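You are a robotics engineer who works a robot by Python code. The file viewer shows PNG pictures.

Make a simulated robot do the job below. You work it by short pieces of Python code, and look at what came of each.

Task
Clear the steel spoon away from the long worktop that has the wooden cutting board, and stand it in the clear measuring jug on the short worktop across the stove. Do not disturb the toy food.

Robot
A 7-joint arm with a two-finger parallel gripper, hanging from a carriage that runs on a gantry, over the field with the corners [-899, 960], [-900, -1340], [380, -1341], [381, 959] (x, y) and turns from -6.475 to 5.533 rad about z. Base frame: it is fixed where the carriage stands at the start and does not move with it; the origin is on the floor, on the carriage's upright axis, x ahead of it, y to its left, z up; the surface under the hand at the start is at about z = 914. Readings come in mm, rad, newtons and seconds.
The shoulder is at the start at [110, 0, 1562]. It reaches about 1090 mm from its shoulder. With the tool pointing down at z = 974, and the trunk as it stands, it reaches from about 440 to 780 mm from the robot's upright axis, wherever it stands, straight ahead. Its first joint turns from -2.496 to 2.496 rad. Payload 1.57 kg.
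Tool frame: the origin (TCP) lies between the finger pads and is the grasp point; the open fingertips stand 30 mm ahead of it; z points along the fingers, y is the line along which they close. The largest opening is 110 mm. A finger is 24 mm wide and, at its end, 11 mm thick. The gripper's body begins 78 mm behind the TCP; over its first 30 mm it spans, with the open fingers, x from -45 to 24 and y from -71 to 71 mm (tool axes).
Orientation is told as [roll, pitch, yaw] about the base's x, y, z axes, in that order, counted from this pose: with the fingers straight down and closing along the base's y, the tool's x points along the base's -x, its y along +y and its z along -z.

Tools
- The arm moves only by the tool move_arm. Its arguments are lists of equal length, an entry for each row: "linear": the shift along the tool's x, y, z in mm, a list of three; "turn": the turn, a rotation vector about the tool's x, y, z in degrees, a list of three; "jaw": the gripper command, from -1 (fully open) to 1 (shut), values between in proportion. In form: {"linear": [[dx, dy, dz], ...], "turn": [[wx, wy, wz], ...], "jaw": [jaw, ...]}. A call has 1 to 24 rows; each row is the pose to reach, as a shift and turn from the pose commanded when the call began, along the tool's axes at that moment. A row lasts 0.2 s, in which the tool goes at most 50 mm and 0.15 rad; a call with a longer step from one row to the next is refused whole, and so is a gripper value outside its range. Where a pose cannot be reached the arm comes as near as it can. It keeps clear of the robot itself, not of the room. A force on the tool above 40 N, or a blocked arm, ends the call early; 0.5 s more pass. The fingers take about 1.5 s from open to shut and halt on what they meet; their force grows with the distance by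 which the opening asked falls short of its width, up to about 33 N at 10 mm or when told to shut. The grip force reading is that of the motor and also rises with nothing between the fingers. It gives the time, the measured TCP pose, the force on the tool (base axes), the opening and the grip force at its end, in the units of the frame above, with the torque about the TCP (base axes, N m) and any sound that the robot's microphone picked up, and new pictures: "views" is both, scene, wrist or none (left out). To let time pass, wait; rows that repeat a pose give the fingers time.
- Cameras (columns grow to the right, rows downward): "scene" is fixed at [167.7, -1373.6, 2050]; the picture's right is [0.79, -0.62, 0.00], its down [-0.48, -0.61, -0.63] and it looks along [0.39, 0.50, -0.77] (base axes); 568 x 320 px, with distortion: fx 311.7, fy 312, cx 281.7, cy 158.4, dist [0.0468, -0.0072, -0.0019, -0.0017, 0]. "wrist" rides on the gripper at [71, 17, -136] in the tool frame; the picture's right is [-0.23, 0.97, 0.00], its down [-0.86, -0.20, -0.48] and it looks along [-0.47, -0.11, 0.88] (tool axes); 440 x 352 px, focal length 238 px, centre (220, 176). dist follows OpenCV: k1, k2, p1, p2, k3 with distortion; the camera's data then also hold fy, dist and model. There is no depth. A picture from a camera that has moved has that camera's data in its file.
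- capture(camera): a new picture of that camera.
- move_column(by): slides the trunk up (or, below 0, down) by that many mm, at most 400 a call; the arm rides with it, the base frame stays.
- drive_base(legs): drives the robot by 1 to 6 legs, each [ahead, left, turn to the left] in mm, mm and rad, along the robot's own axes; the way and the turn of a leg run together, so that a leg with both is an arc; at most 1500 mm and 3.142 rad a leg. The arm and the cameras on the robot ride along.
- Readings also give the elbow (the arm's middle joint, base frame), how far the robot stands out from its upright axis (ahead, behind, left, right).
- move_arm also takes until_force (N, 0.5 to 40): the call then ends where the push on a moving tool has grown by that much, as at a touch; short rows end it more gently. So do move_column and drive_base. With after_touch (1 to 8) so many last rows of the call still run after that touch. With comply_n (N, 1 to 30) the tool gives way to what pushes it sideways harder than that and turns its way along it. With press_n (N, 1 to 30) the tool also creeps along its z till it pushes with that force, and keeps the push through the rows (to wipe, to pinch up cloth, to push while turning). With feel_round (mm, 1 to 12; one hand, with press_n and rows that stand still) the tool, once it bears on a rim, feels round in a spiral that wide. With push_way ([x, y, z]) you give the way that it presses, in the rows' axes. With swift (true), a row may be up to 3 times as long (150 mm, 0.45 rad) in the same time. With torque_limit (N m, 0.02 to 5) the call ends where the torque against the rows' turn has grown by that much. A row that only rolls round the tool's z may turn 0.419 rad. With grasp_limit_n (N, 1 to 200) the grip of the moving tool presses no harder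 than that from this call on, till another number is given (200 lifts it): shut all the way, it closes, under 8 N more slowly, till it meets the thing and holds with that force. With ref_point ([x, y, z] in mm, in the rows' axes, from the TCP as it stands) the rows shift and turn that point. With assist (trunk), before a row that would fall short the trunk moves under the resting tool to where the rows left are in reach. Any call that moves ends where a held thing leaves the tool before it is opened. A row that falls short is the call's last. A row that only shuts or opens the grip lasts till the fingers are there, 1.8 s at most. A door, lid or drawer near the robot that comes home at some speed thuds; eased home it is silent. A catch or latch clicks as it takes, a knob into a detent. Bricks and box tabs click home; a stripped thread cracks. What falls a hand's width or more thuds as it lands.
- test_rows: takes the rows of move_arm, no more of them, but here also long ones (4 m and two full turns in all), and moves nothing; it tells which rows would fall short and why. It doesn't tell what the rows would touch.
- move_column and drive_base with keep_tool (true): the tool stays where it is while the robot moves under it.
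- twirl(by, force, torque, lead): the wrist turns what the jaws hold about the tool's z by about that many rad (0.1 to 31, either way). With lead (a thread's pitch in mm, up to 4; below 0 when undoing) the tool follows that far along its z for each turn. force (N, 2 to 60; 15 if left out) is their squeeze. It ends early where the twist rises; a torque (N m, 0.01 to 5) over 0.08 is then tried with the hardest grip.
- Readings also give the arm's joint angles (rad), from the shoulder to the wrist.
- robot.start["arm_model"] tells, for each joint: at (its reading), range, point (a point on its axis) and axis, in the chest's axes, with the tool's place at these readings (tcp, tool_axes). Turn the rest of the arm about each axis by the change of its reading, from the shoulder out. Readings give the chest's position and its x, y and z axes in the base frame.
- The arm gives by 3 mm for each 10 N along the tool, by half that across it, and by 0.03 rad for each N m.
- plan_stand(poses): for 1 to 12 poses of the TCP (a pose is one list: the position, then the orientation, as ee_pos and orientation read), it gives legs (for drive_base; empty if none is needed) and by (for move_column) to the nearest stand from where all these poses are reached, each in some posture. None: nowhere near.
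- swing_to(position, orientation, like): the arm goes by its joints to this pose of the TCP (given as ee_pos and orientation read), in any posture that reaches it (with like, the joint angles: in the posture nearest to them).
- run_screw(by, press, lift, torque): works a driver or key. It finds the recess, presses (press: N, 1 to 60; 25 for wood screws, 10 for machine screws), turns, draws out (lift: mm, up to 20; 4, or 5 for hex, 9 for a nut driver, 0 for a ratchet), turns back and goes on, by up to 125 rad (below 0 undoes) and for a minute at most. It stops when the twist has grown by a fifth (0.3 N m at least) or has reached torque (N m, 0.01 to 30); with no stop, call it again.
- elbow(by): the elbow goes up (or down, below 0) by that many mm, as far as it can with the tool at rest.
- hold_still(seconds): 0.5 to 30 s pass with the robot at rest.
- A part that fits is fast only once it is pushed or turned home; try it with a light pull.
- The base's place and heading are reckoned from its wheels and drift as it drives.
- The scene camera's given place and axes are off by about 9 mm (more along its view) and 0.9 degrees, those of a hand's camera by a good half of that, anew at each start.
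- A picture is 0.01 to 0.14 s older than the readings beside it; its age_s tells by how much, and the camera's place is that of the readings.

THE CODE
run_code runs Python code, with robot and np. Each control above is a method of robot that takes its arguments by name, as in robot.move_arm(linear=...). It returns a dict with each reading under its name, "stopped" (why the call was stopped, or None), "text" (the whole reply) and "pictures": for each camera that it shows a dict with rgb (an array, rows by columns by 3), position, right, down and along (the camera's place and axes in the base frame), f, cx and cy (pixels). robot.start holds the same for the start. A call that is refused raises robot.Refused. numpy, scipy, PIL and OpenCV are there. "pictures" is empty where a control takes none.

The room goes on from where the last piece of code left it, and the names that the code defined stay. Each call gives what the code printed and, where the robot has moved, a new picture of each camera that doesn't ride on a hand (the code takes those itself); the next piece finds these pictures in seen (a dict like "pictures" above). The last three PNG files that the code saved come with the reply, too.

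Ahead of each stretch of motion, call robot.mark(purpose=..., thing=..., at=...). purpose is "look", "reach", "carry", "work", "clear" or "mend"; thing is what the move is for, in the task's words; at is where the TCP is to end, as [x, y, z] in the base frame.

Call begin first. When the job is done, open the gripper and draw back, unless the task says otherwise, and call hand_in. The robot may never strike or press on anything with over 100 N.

Request:
begin()

```text
The code runs in /workdir/runs/start0.
time_s: 0.0
ee_pos: [722.4, 313.3, 1129.8]
orientation: [-0.001, -0.001, 0.0]
force: [0.4, -0.3, 0.3]
torque: [0.02, -0.01, -0.01]
gripper_width: 109.9
gripper_force: 0.1
joint angles: [-0.168, 0.546, -0.208, 0.023, 0.028, -0.576, 0.585]
elbow: [541.0, 194.0, 1425.4]
trunk travel left (down, up): [-495.0, 100.0]
robot x, y, heading: [2.2, -2.7, -0.002]
stands out: [790.0, 140.0, 384.0, 114.0]
chest position: [0.3, 0.3, 1477.0]
chest axes: [[1.0, 0.0, 0.0], [0.0, 1.0, 0.0], [0.0, 0.0, 1.0]]
at 0 s; pictures: scene
```

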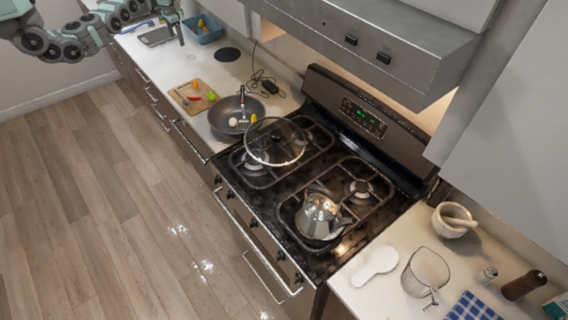

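```python
from PIL import Image
import cv2, json
print({k:(v if k not in('pictures',) else list(v.keys())) for k,v in robot.start.items()})
s=robot.capture(camera='scene'); w=robot.capture(camera='wrist')
S=s['pictures']['scene']; W=w['pictures']['wrist']
print({k:v for k,v in S.items() if k!='rgb'}); print({k:v for k,v in W.items() if k!='rgb'})
def up(rgb,name,box=None,k=3):
    im=Image.fromarray(np.asarray(rgb).astype(np.uint8))
    if box: im=im.crop(box)
    im.resize((im.width*k,im.height*k),Image.BICUBIC).save(name)
up(S['rgb'],'s.png',k=3); up(W['rgb'],'w.png',k=3); up(S['rgb'],'s2.png',(110,0,330,180),6)
```

```text
{'stopped': None, 'text': 'time_s: 0.0\nee_pos: [722.4, 313.3, 1129.8]\norientation: [-0.001, -0.001, 0.0]\nforce: [0.4, -0.3, 0.3]\ntorque: [0.02, -0.01, -0.01]\ngripper_width: 109.9\ngripper_force: 0.1\njoint angles: [-0.168, 0.546, -0.208, 0.023, 0.028, -0.576, 0.585]\nelbow: [541.0, 194.0, 1425.4]\ntrunk travel left (down, up): [-495.0, 100.0]\nrobot x, y, heading: [2.2, -2.7, -0.002]\nstands out: [790.0, 140.0, 384.0, 114.0]\nchest position: [0.3, 0.3, 1477.0]\nchest axes: [[1.0, 0.0, 0.0], [0.0, 1.0, 0.0], [0.0, 0.0, 1.0]]', 'time_s': 0.0, 'ee_pos': [722.4, 313.3, 1129.8], 'orientation': [-0.001, -0.001, 0.0], 'force': [0.4, -0.3, 0.3], 'torque': [0.02, -0.01, -0.01], 'gripper_width': 109.9, 'gripper_force': 0.1, 'joint angles': [-0.168, 0.546, -0.208, 0.023, 0.028, -0.576, 0.585], 'elbow': [541.0, 194.0, 1425.4], 'trunk travel left (down, up)': [-495.0, 100.0], 'robot x, y, heading': [2.2, -2.7, -0.002], 'stands out': [790.0, 140.0, 384.0, 114.0], 'chest position': [0.3, 0.3, 1477.0], 'chest axes': [[1.0, 0.0, 0.0], [0.0, 1.0, 0.0], [0.0, 0.0, 1.0]], 'pictures': ['scene', 'wrist'], 'arm_model': {'at': [-0.16703, 0.54594, -0.20752, 0.02339, 0.02723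, -0.57526, 0.58538], 'range': [[-2.46091, 2.46091], [-0.41888, 0.64577], [-0.62832, 0.62832], [-0.29671, 0.64577], [-2.86234, 2.86234], [-0.68068, 0.68068], [-3.00197, 3.00197]], 'point': [[110.0, 0.0, 85.0], [200.4, 15.2, -85.7], [325.0, 49.9, -77.0], [541.3, 192.8, -51.9], [594.9, 228.4, -41.9], [722.7, 313.1, -114.0], [722.7, 313.1, -174.0]], 'axis': [[0.0, 0.0, -1.0], [0.4987, -2.9583, 0.0], [0.1323, 0.0223, -1.9955], [2.1956, -3.3418, 0.1082], [0.8234, 0.546, 0.1544], [1.6578, -2.5003, 0.0005], [0.0, -0.0002, -1.0]], 'slides': [False, False, False, False, False, False, False], 'tcp': [722.7, 313.0, -347.0], 'tool_axes': [[-1.0, -0.0001, 0.0], [-0.0001, 1.0, -0.0002], [0.0, -0.0002, -1.0]]}}
{'position': array([  167.7, -1373.6,  2050. ]), 'right': array([ 0.7872, -0.6167,  0.    ]), 'down': array([-0.4774, -0.6093, -0.6331]), 'along': array([ 0.3905,  0.4984, -0.7741]), 'f': 311.7, 'cx': 281.7, 'cy': 158.4, 'fy': 312.0, 'dist': array([ 0.0468, -0.0072, -0.0019, -0.0017,  0.    ]), 'model': 'radial', 'age_s': 0.047}
{'position': array([ 652.9,  330. , 1264.6]), 'right': array([ 2.265e-01,  9.740e-01, -5.000e-04]), 'down': array([ 0.8547, -0.1985,  0.4796]), 'along': array([ 0.4671, -0.1091, -0.8775]), 'f': 237.9, 'cx': 220.0, 'cy': 176.0, 'age_s': 0.023}
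at 0 s; pictures: s.png, w.png, s2.png
```

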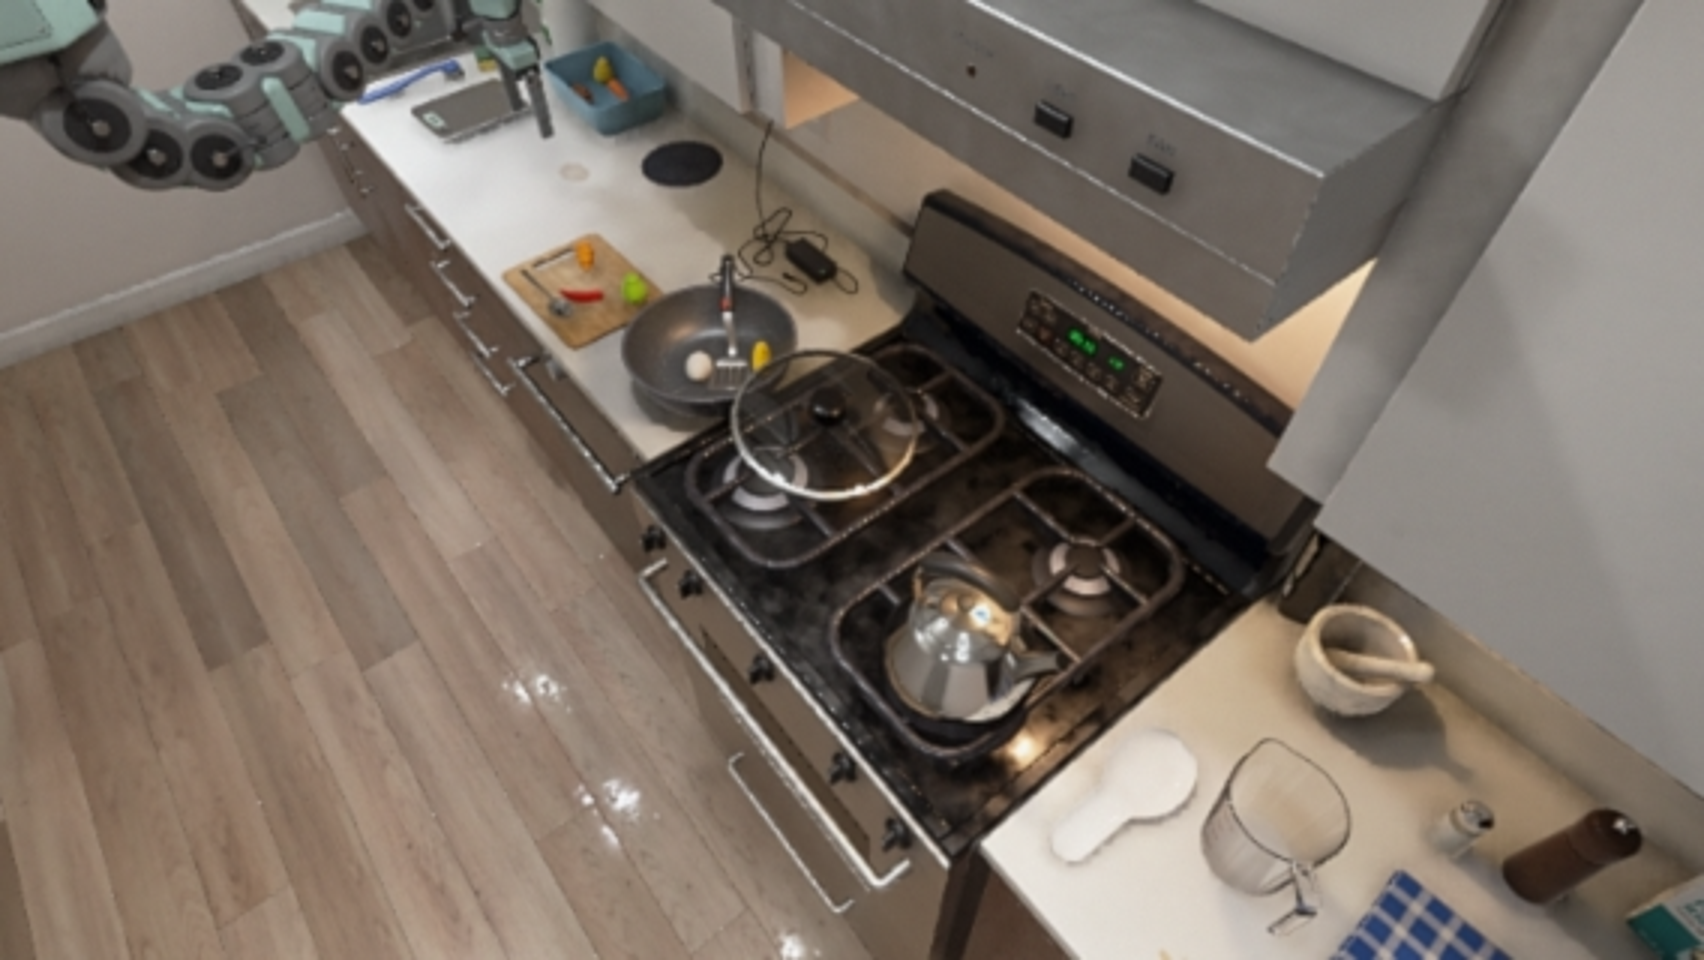

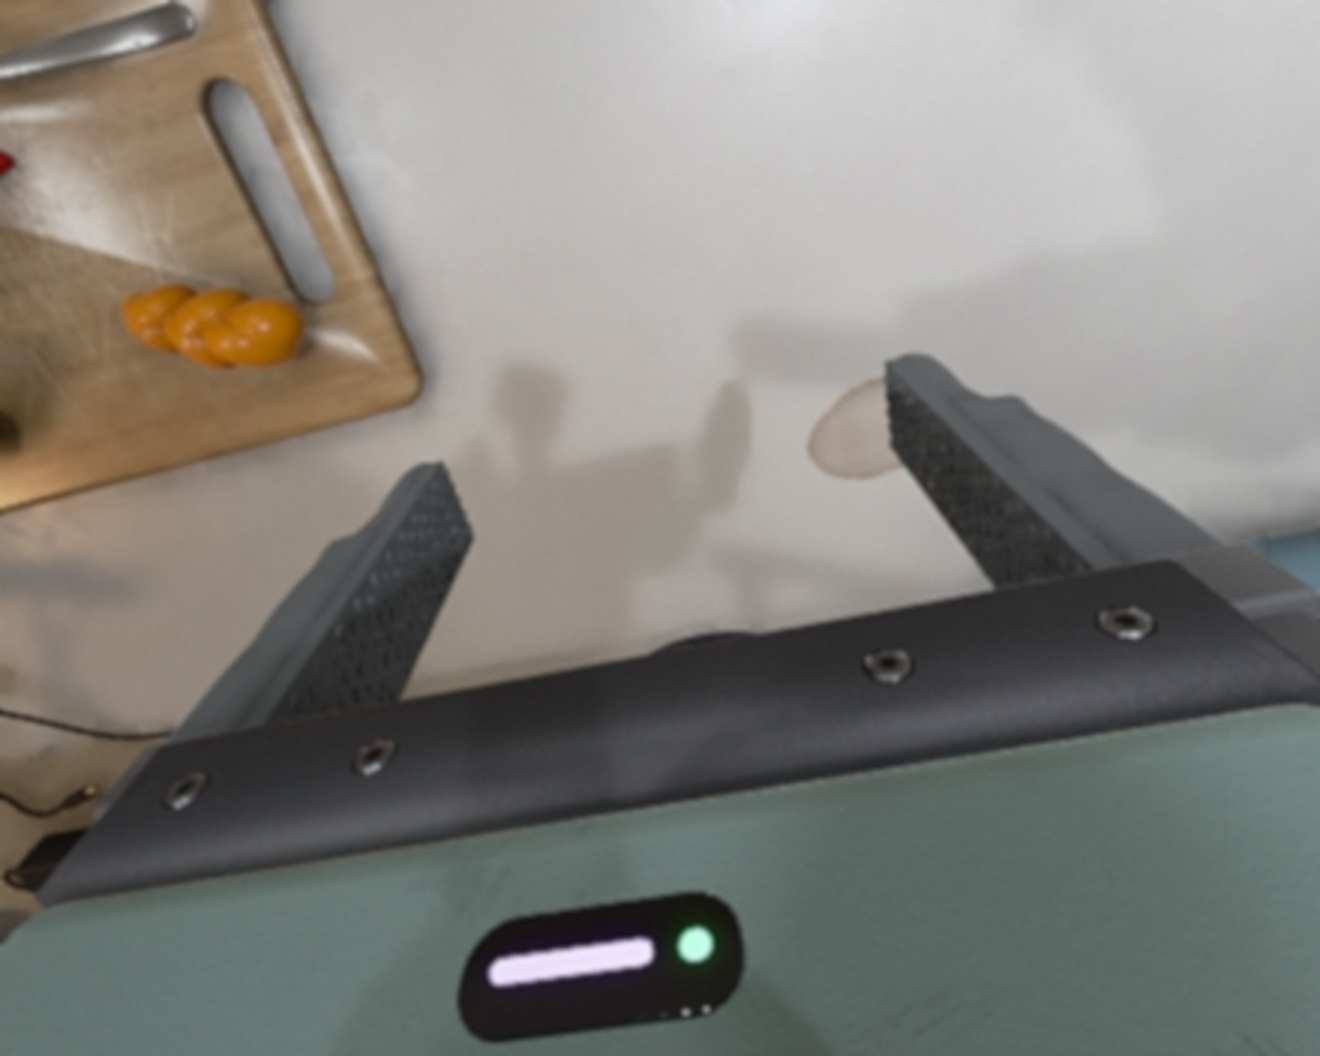

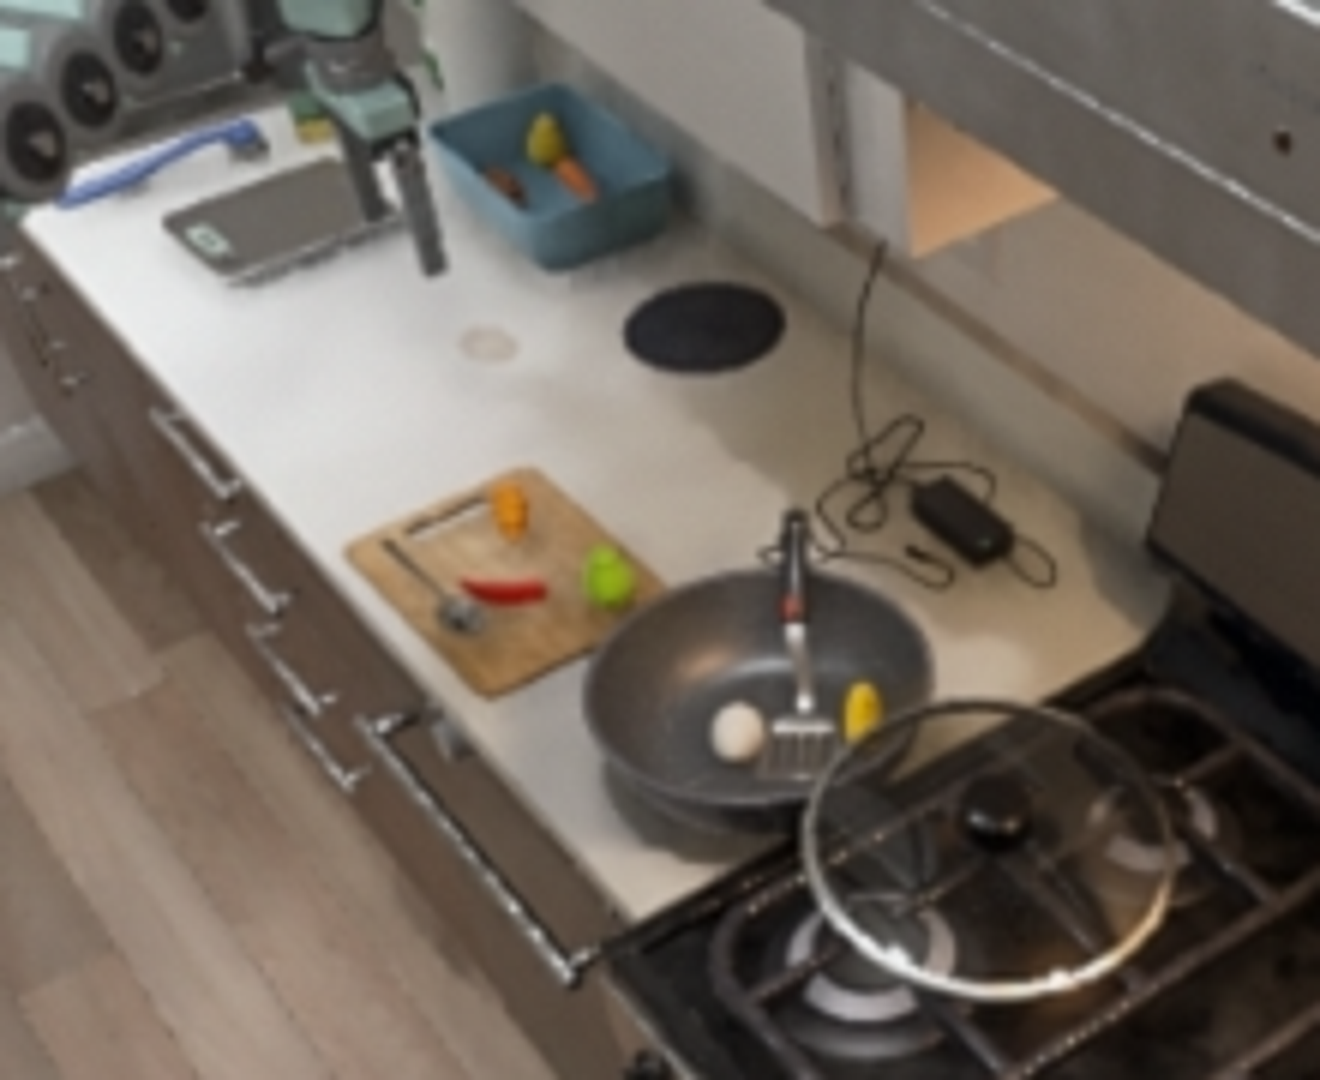

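```python
from scipy.spatial.transform import Rotation as Rot
def ray(C,u,v):
    if 'dist' in C:
        K=np.array([[C['f'],0,C['cx']],[0,C['fy'],C['cy']],[0,0,1.]])
        x,y=cv2.undistortPoints(np.array([[[u,v]]],float),K,np.array(C['dist'],float))[0,0]
    else: x,y=(u-C['cx'])/C['f'],(v-C['cy'])/C['f']
    d=np.array(C['along'])+x*np.array(C['right'])+y*np.array(C['down']); return np.array(C['position'],float),d/np.linalg.norm(d)
def hit(C,u,v,z):
    p,d=ray(C,u,v); return p+d*(z-p[2])/d[2]
def proj(C,P):
    q=np.array(P,float)-C['position']; X=np.array([q@C['right'],q@C['down'],q@C['along']])
    if 'dist' in C:
        K=np.array([[C['f'],0,C['cx']],[0,C['fy'],C['cy']],[0,0,1.]])
        return cv2.projectPoints(X[None],np.zeros(3),np.zeros(3),K,np.array(C['dist'],float))[0][0,0]
    return np.array([C['cx']+C['f']*X[0]/X[2],C['cy']+C['f']*X[1]/X[2]])
def tri(*rs):
    A=np.zeros((3,3));b=np.zeros(3)
    for p,d in rs:
        M=np.eye(3)-np.outer(d,d);A+=M;b+=M@p
    X=np.linalg.solve(A,b); return X,[float(np.linalg.norm(np.cross(X-p,d))) for p,d in rs]
def avg(cam,n=8):
    L=[robot.capture(camera=cam)['pictures'][cam] for _ in range(n)]
    C=dict(L[-1]); C['rgb']=np.mean([l['rgb'].astype(float) for l in L],0); return C
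S0=avg('scene',12); W0=avg('wrist',6)
np.set_printoptions(precision=1,suppress=True)
up(S0['rgb'],'a.png',(160,70,230,125),16); up(S0['rgb'],'b.png',(380,230,480,320),12)
def sp(x,y): return (110+x/6-.5,y/6-.5)
for n,(x,y) in dict(hend=(388,543),bowl=(462,615),tip=(478,632),chili=(463,585),c1=(346,548),c2=(530,465),c3=(487,697),orange=(510,510)).items():
    print(n,hit(S0,*sp(x,y),926))
print('stain',hit(S0,*sp(489,344),914),hit(W0,870/3,428/3,914))
print('hend',hit(W0,192/3,18/3,926), tri(ray(S0,*sp(386,541)),ray(W0,192/3,18/3)))
print('c2',tri(ray(S0,*sp(530,465)),ray(W0,415/3,395/3)))
print('orange',tri(ray(S0,*sp(510,510)),ray(W0,220/3,325/3)))
print('jug base',hit(S0,1255/3,845/3,914))
for p in [(985,848),(1080,958),(1270,600),(645,455),(345,110)]: print(hit(S0,p[0]/3,p[1]/3,914))
```

```text
hend [565.2 111.1 926. ]
bowl [571.9 -22.  926. ]
tip [572.3 -51.3 926. ]
chili [592.   14.9 926. ]
c1 [531.3 127.7 926. ]
c2 [727.5 136.9 926. ]
c3 [ 538.6 -131.9  926. ]
orange [678.5  86.4 926. ]
stain [800.4 362.7 914. ] [806.5 406.2 914. ]
hend [571.8 161.8 926. ] (array([569.9, 148.6, 901.7]), [4.061858864375106, 4.061858864374876])
c2 (array([741. , 175.4, 897.3]), [0.7003135494114209, 0.7003135494113129])
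orange (array([683.2, 103.2, 913.1]), [1.0928341022362993, 1.0928341022362313])
jug base [  774.  -1381.7   914. ]
[  520.9 -1190.6   914. ]
[  522.5 -1338.5   914. ]
[ 1071.  -1189.2   914. ]
[ 515.5 -413.2  914. ]
[510.8 871.7 914. ]
at 0 s; pictures: a.png, b.png
```

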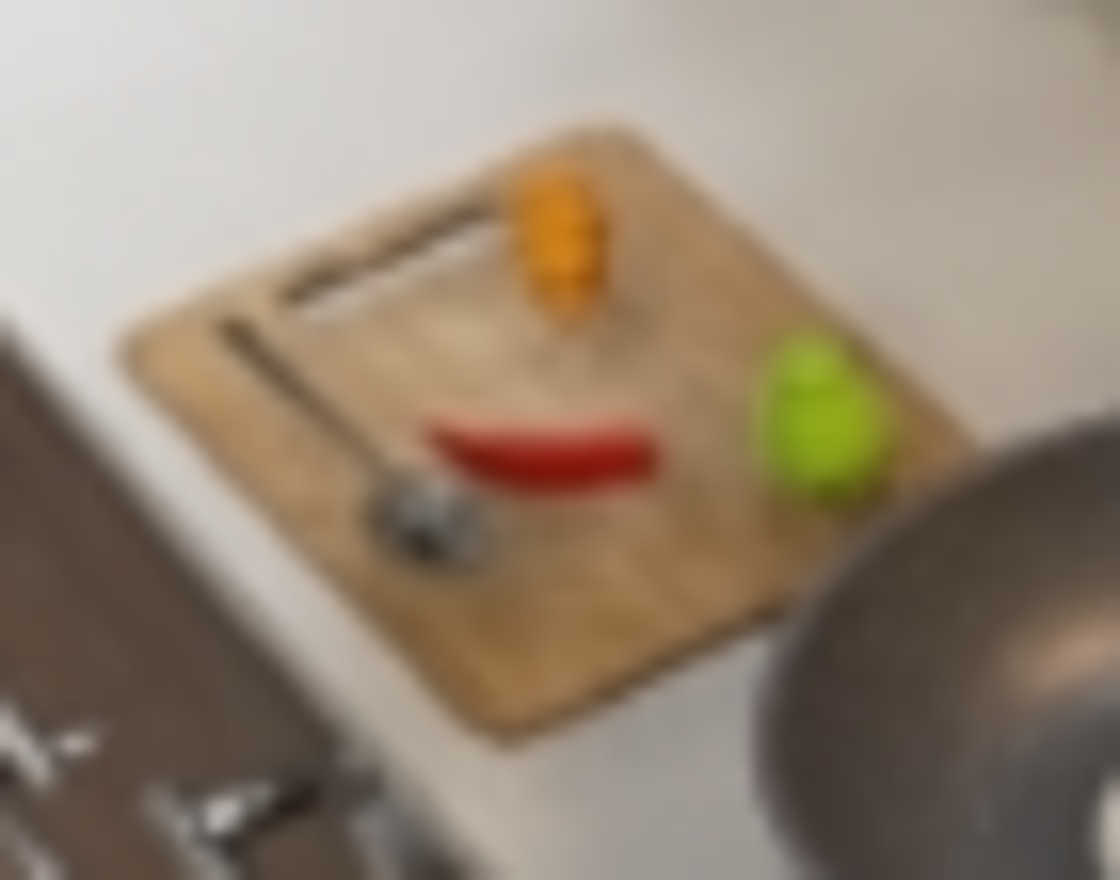

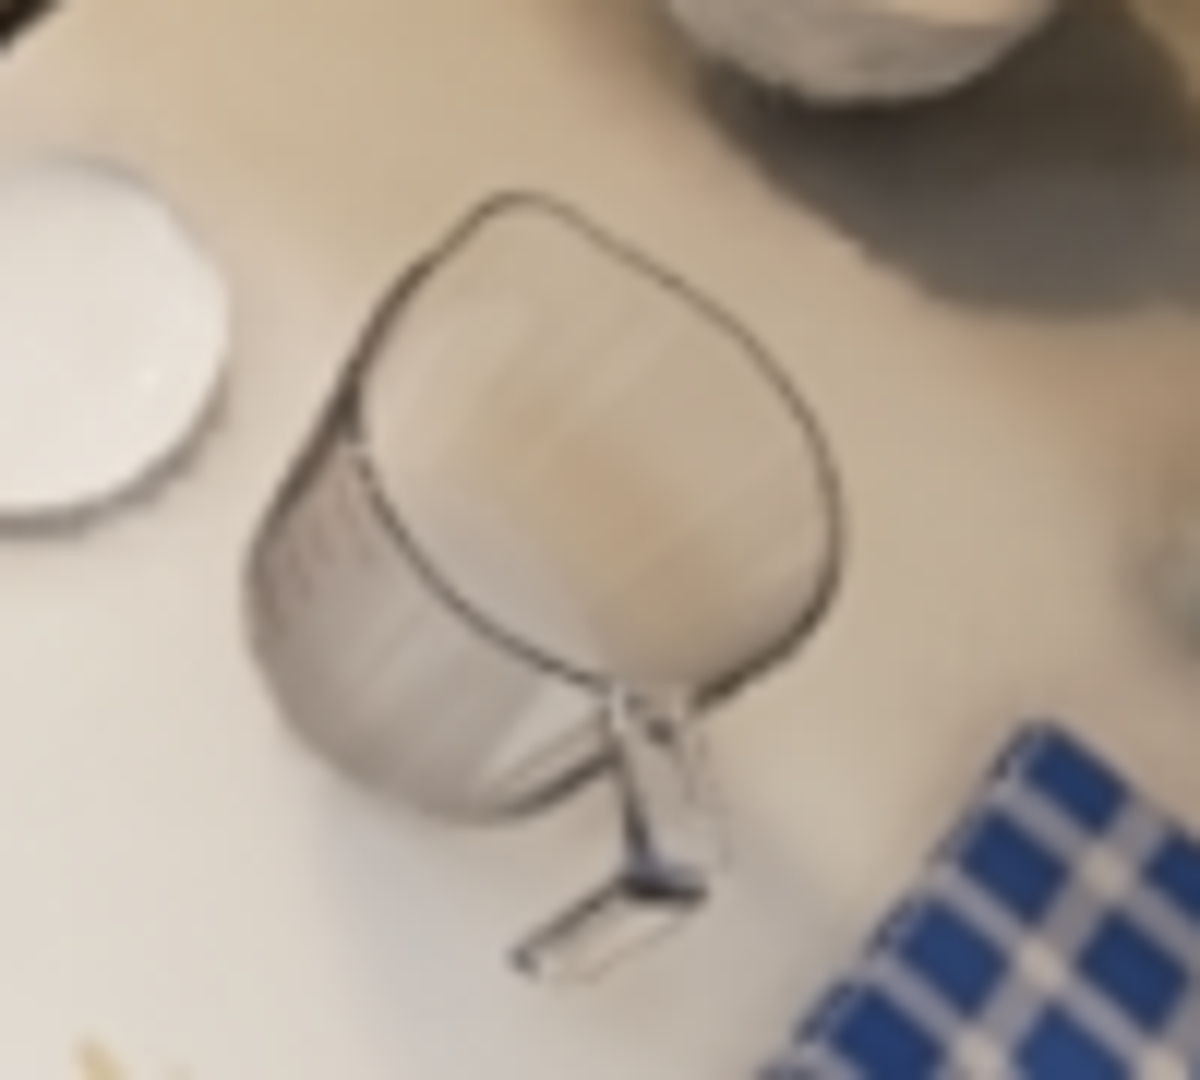

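```python
from PIL import ImageDraw
def show(C,name,box=None,k=3,pts=(),lines=()):
    im=Image.fromarray(np.clip(np.asarray(C['rgb']),0,255).astype(np.uint8))
    if box is None: box=(0,0,im.width,im.height)
    im=im.crop(box); im=im.resize((im.width*k,im.height*k),Image.BICUBIC); d=ImageDraw.Draw(im)
    f=lambda P:tuple((proj(C,P)+.5-np.array(box[:2]))*k)
    for P in pts:
        x,y=f(P); d.ellipse((x-3,y-3,x+3,y+3),outline='red')
    for L in lines: d.line([f(P) for P in L],fill='lime')
    im.save(name)
pts=[(722.4+a,313.3+b,1099.8) for a in(-12,12) for b in(-66,-55,55,66)]
show(S0,'a.png',(140,0,220,70),14,pts)
show(W0,'b.png',None,3,pts)
show(S0,'c.png',(200,0,568,320),4)
```

```text
at 0 s; pictures: a.png, b.png, c.png
```

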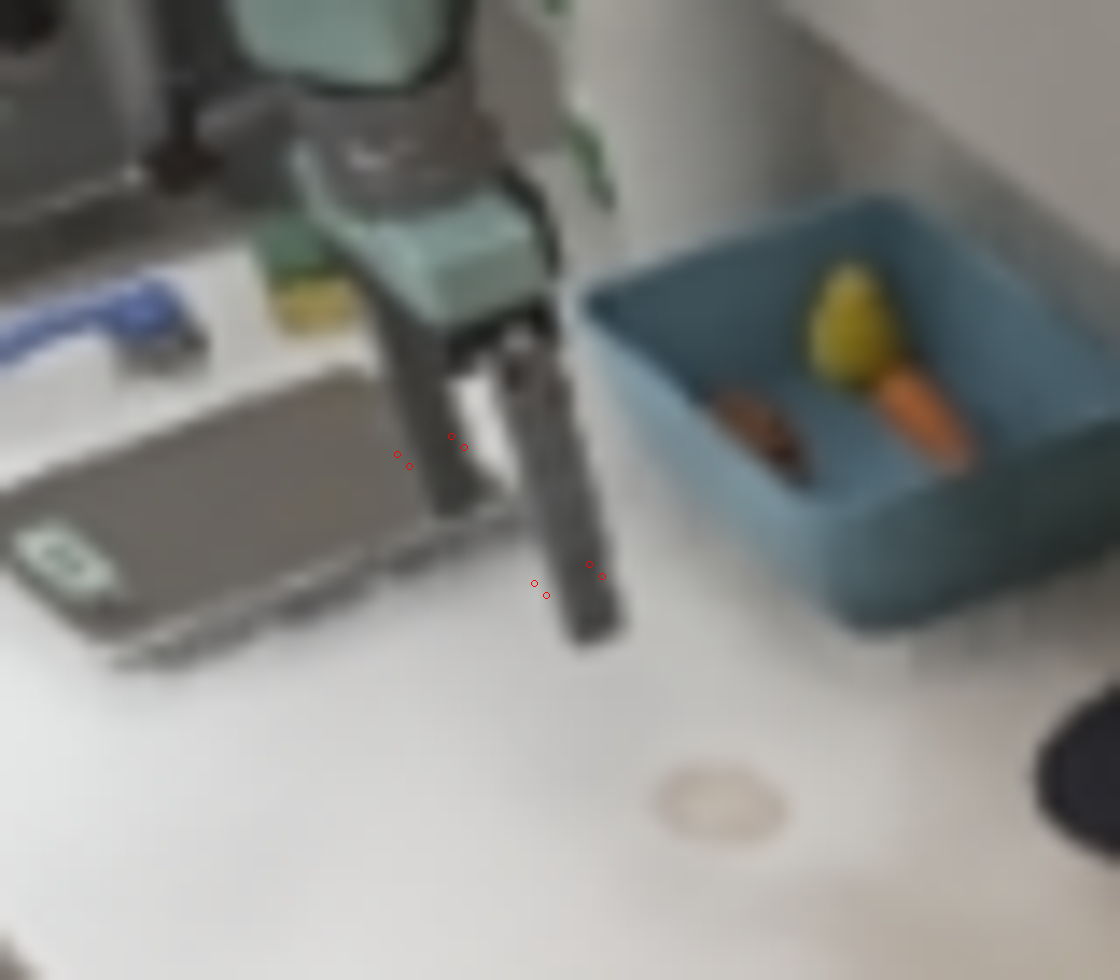

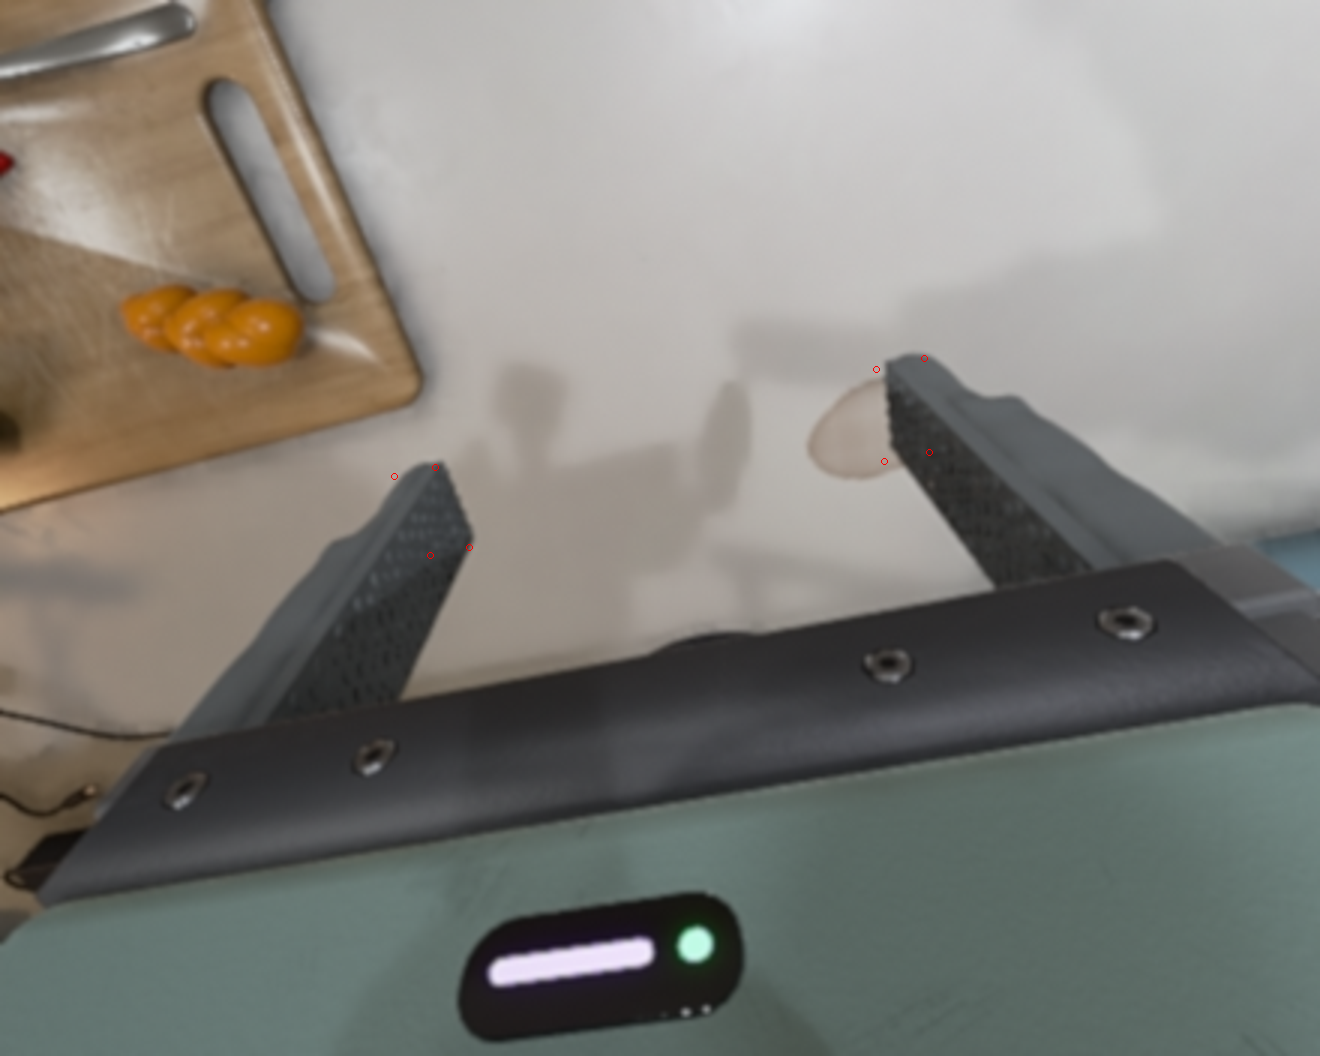

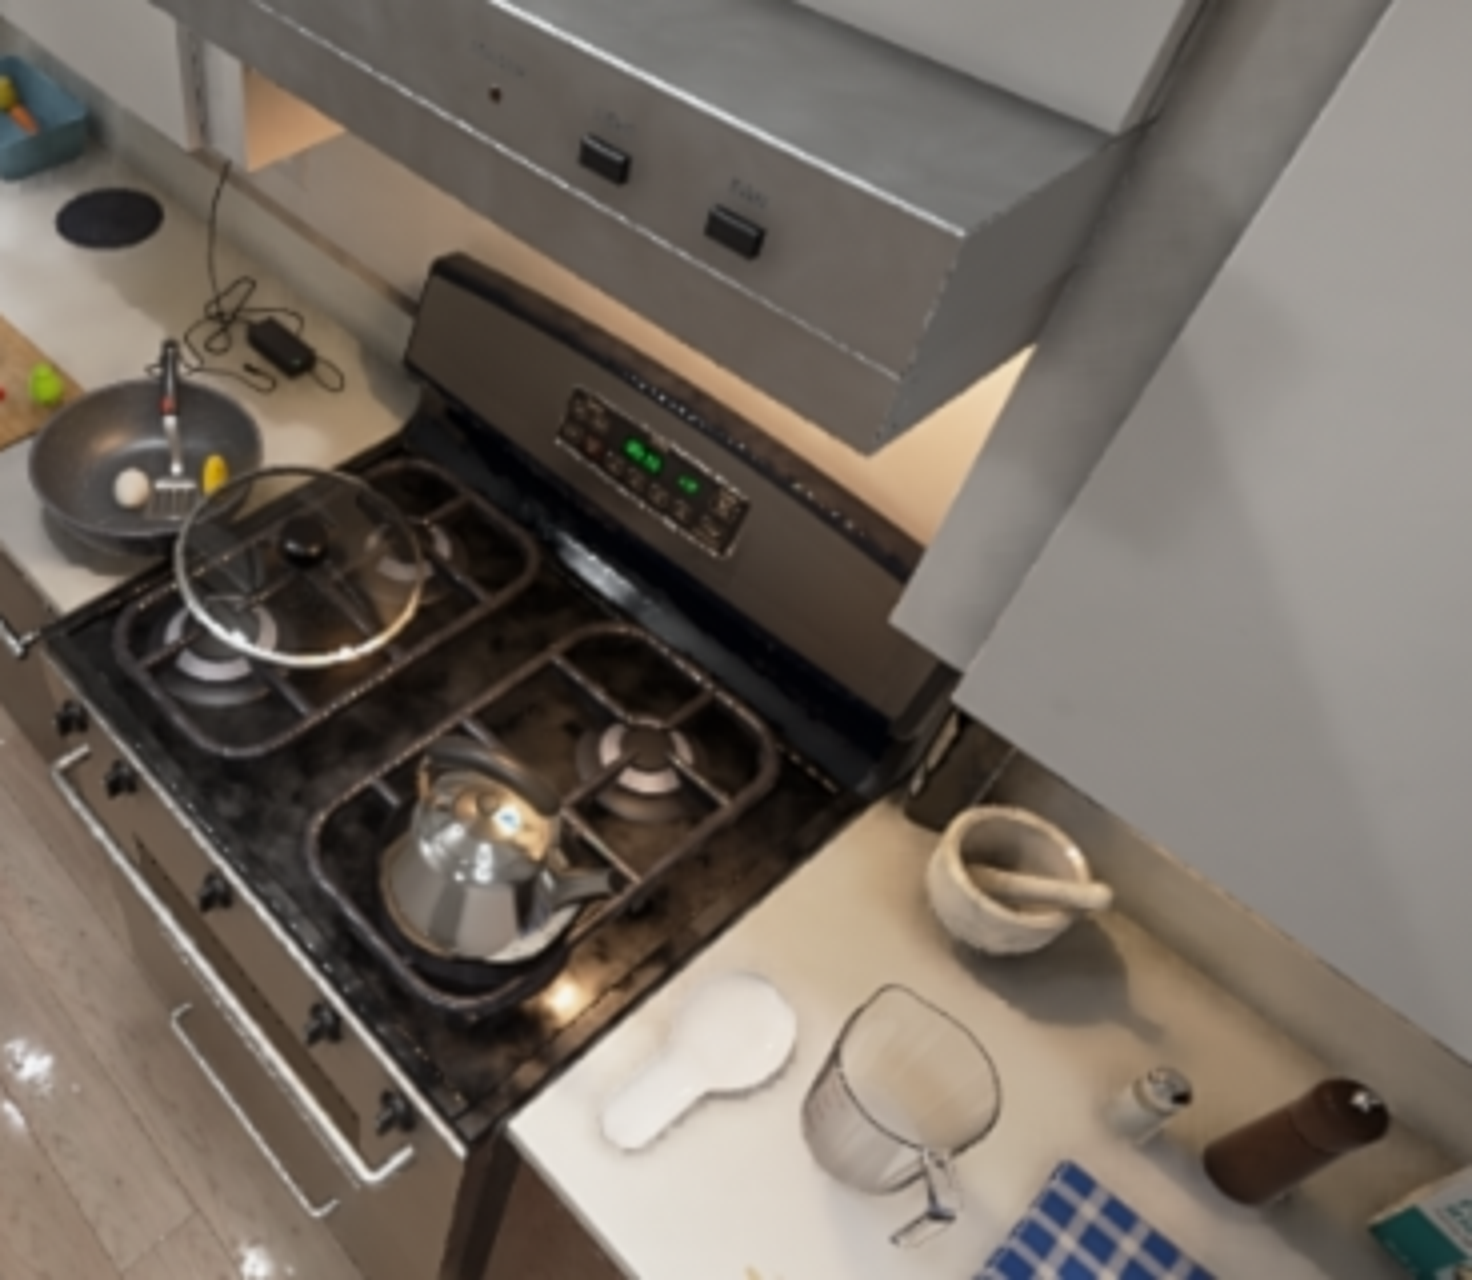

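```python
from scipy.optimize import least_squares
def adj(C,p):
    C=dict(C); M=np.array([C['right'],C['down'],C['along']]).T
    M2=M@Rot.from_rotvec(p[:3]).as_matrix()
    C['position']=np.array(C['position'])+M@p[3:6]; C['right'],C['down'],C['along']=M2.T; return C
px=lambda x,y,k,o=(0,0):np.array([o[0]+x/k-.5,o[1]+y/k-.5])
wobs=[((711.4,258.3,1099.8),px(442,462,3)),((733.4,258.3,1099.8),px(473,538,3)),((711.4,368.3,1099.8),px(886,362,3)),((733.4,368.3,1099.8),px(892,448,3))]
sobs=[((722.4,247.3,1099.8),px(601,640,14,(140,0))),((722.4,368.3,1099.8),px(463,512,14,(140,0)))]
pairs=[(px(222,320,16,(160,70)),px(192,18,3),930),(px(612,118,16,(160,70)),px(418,395,3),926),(px(720,803,14,(140,0)),px(875,426,3),914)]
lines=[(1,px(985,848,3),px(1080,958,3)),(1,px(985,848,3),px(345,110,3)),(0,px(510,1130,4,(200,0)),px(890,800,4,(200,0))),(1,px(495,0,4,(200,0)),px(963,235,4,(200,0))),(2,px(953,700,4,(200,0)),px(1393,0,4,(200,0))),(1,px(953,700,4,(200,0)),px(1472,1067,4,(200,0)))]
def res(p):
    Sc=adj(S0,p[:6]);Wc=adj(W0,p[6:]);r=[]
    for P,u in wobs:r+=list((proj(Wc,P)-u)/.7)
    for P,u in sobs:r+=list((proj(Sc,P)-u)/.4)
    for a,b,z in pairs:r+=list((proj(Sc,hit(Wc,*b,z))-a)/.7)
    for ax,a,b in lines:
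        d1=ray(Sc,*a)[1];d2=ray(Sc,*b)[1];n=np.cross(d1,d2);r.append(n[ax]/.003)
    r+=list(p[:3]/.011)+list(p[3:6]/7)+list(p[6:9]/.006)+list(p[9:]/3)
    return np.array(r)
f=least_squares(res,np.zeros(12),x_scale=[.01]*3+[5]*3+[.01]*3+[5]*3); ps,pw=f.x[:6],f.x[6:]
print(np.degrees(ps[:3]),ps[3:],np.degrees(pw[:3]),pw[3:],f.fun)
Sc=adj(S0,ps);Wc=adj(W0,pw)
for n,(x,y) in dict(hend=(222,320),neck=(385,470),bowl=(430,525),tip=(470,572),chili=(425,430),c1=(115,350),c3=(505,742)).items(): print(n,hit(Sc,*px(x,y,16,(160,70)),930))
print(hit(Wc,*px(192,18,3),930),hit(Wc,*px(0,70,3),935))
rim=[px(x,y,12,(380,230)) for x,y in [(352,420),(375,490),(420,565),(480,625),(550,668),(720,697),(790,650),(830,585),(836,510),(810,425),(760,352),(362,360)]]
base=[px(x,y,12,(380,230)) for x,y in [(245,590),(255,660),(290,730),(350,785),(420,818),(490,826)]]
def circ(P):
    P=np.array(P)[:,:2];A=np.c_[2*P,np.ones(len(P))];s=np.linalg.lstsq(A,(P**2).sum(1),rcond=None)[0];r=np.sqrt(s[2]+s[0]**2+s[1]**2);return s[:2],r,np.linalg.norm(P-s[:2],axis=1)-r
print('base',circ([hit(Sc,*u,916) for u in base]))
for z in (1000,1020,1040,1060): print(z,circ([hit(Sc,*u,z) for u in rim]),hit(Sc,*px(515,195,12,(380,230)),z))
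print('counter',hit(Sc,*px(510,1130,4,(200,0)),914),hit(Sc,*px(1300,1050,4,(200,0)),914),hit(Sc,*px(645,455,3),914))
def hity(C,u,y):
    p,d=ray(C,*u);return p+d*(y-p[1])/d[1]
y0=hit(Sc,*px(510,1130,4,(200,0)),914)[1]
for n,u in dict(hoodtop=(963,235),hoodmid=(900,380),hoodbot=(868,456),cab=(890,622)).items(): print(n,hity(Sc,px(*u,4,(200,0)),y0))
for z in (1340,1370,1400,1450): print(z,hit(Sc,*px(953,700,4,(200,0)),z),hit(Sc,*px(890,622,4,(200,0)),z),hit(Sc,*px(248,170,4,(200,0)),z))
```

```text
[ 0.4 -0.5  0.5] [-0.4 -3.2  3.9] [-0.1 -0.2  0.1] [-0.9  2.   1.2] [ 0.1  0.   0.1 -0.6 -0.4  0.4  0.3  0.2  0.2  0.4  0.3  0.7  0.4 -1.8
 -1.1 -1.  -0.2  0.5 -0.2 -0.1  0.1 -0.   0.8  0.3  0.6 -0.7  0.8 -0.1
 -0.5  0.6 -0.2 -0.6  0.2 -0.3  0.7  0.4]
hend [567.7 151.7 930. ]
neck [574.8  41.9 930. ]
bowl [573.3   6.3 930. ]
tip [572.5 -24.  930. ]
chili [595.5  52.7 930. ]
c1 [530.8 159.4 930. ]
c3 [ 541.8 -106.8  930. ]
[573.8 161.2 930. ] [572.7  81.8 935. ]
base (array([  753. , -1359.6]), np.float64(49.098074103257446), array([ 0. , -0.3,  0.4, -0.1, -0.3,  0.2]))
1000 (array([  789.3, -1358.5]), np.float64(63.0520896942306), array([ 1.1, -0.3, -0.4, -0.2, -0.1,  1.5, -0.7, -0.6, -0.3,  0.1,  0.5,
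       -0.6])) [  837.8 -1298.7  1000. ]
1020 (array([  777.5, -1358.7]), np.float64(61.849924467295956), array([ 1. , -0.3, -0.4, -0.2, -0.1,  1.5, -0.7, -0.6, -0.3,  0.1,  0.5,
       -0.6])) [  825. -1300.  1020.]
1040 (array([  765.7, -1358.9]), np.float64(60.64775924032394), array([ 1. , -0.3, -0.3, -0.2, -0.1,  1.4, -0.7, -0.5, -0.3,  0.1,  0.5,
       -0.6])) [  812.3 -1301.4  1040. ]
1060 (array([  753.9, -1359.1]), np.float64(59.44559401335538), array([ 1. , -0.3, -0.3, -0.2, -0.1,  1.4, -0.6, -0.5, -0.3,  0.1,  0.4,
       -0.6])) [  799.6 -1302.7  1060. ]
counter [  516.3 -1168.1   914. ] [ 1125.1 -1551.4   914. ] [ 517.  -382.8  914. ]
hoodtop [  656.2 -1168.1  1750.5]
hoodmid [  656.6 -1168.1  1676. ]
hoodbot [  657.8 -1168.1  1629.1]
cab [  800.9 -1168.1  1398.2]
1340 [  831.  -1220.5  1340. ] [  857.2 -1150.2  1340. ] [ 856.1 -345.9 1340. ]
1370 [  803.  -1226.8  1370. ] [  828.2 -1159.4  1370. ] [ 827.1 -389.2 1370. ]
1400 [  775.1 -1233.1  1400. ] [  799.1 -1168.7  1400. ] [ 798.1 -432.5 1400. ]
1450 [  728.5 -1243.6  1450. ] [  750.7 -1184.2  1450. ] [ 749.7 -504.7 1450. ]
at 0 s; pictures: none, as the robot has not moved
```

```python
from scipy.spatial.transform import Slerp
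R0=np.diag([-1.,1,-1])
def Rof(o): return Rot.from_euler('xyz',o).as_matrix()@R0
def oof(R): return Rot.from_matrix(R@R0.T).as_euler('xyz')
def Rht(head,tilt): return Rof([0,-np.radians(tilt),np.radians(head)])
cur=dict(p=np.array(robot.start['ee_pos']),R=Rof([0,0,0]),j=-1.)
jw=lambda w:1-2*w/110
def rows(Ps,Rs,js):
    return dict(linear=[(cur['R'].T@(p-cur['p'])).tolist() for p in Ps],turn=[np.degrees(Rot.from_matrix(cur['R'].T@R).as_rotvec()).tolist() for R in Rs],jaw=[float(j) for j in js])
def ease(n):
    t=(np.arange(n)+.5)/n; v=np.minimum(1,np.minimum(t,1-t)/.25); return np.cumsum(v)/v.sum()
def path(p,R,j,n,via=None):
    s=np.clip(ease(n),0,1);p=np.array(p,float);c=(cur['p']+p)/2 if via is None else np.array(via,float)
    Ps=[(1-t)**2*cur['p']+2*t*(1-t)*c+t*t*p for t in s]
    Rs=Slerp([0,1],Rot.from_matrix([cur['R'],R]))(s).as_matrix()
    return Ps,list(Rs),[j]*n
def go(Ps,Rs,js,**k):
    r=robot.move_arm(**rows(Ps,Rs,js),**k)
    if r['stopped']: cur.update(p=np.array(r['ee_pos']),R=Rof(r['orientation']),j=js[-1])
    else: cur.update(p=np.array(Ps[-1]),R=Rs[-1],j=js[-1])
    print(r['text']);return r
Rg=Rht(90,32); print(Rg.round(2).tolist())
pg=np.array([573,132,959.]); pre=pg+np.array([0,25,85])
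print(robot.test_rows(**rows(*path(pre,Rg,jw(45),17)))['text'])
print(robot.test_rows(**rows([pre,pg,pg+[0,0,100],np.array([620,0,1250.])],[Rg,Rg,Rg,Rht(45,38)],[0]*4))['text'])
for h in (0,30,45,60):
    o=list(oof(Rht(h,38)))
    print(h,robot.plan_stand(poses=[[750,-1360,1260]+o,[750,-1360,1085]+o])['text'])
```

```text
[[-0.0, -1.0, 0.0], [-0.85, 0.0, 0.53], [-0.53, 0.0, -0.85]]
every row is in reach
every row is in reach
0 legs: [[377.2, -749.9, 0.0]]
by: 0.0
30 legs: [[375.0, -825.0, 0.0]]
by: 0.0
45 legs: [[300.0, -900.0, 0.0]]
by: 0.0
60 legs: [[375.0, -900.0, 0.0]]
by: 0.0
at 0 s; pictures: scene
```

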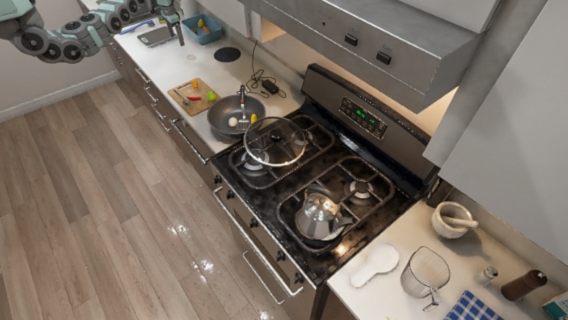

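```python
Rg=Rht(90,-32); print(Rg.round(2).tolist())
print(robot.test_rows(**rows(*path(pre,Rg,jw(45),17)))['text'])
print(robot.test_rows(**rows([pre,pg,pg+[0,0,100],np.array([620,0,1250.])],[Rg,Rg,Rg,Rht(45,38)],[0]*4))['text'])
```

```text
[[-0.0, -1.0, -0.0], [-0.85, 0.0, -0.53], [0.53, 0.0, -0.85]]
would fall short: row 15, 16, 17 (row 15: joint 2, 3 at its end (1 is at the shoulder); short by 7.0 mm and 0.035 rad; the last pose is in reach with the trunk moved by 50.0 mm; with assist the robot looks for a place from which the rows are in reach)
would fall short: row 1, 3, 4 (row 1: joint 2, 3 at its end (1 is at the shoulder); short by 22.0 mm and 0.157 rad; another posture of the arm reaches the last pose; with assist the robot looks for a place from which the rows are in reach)
at 0 s; pictures: scene
```

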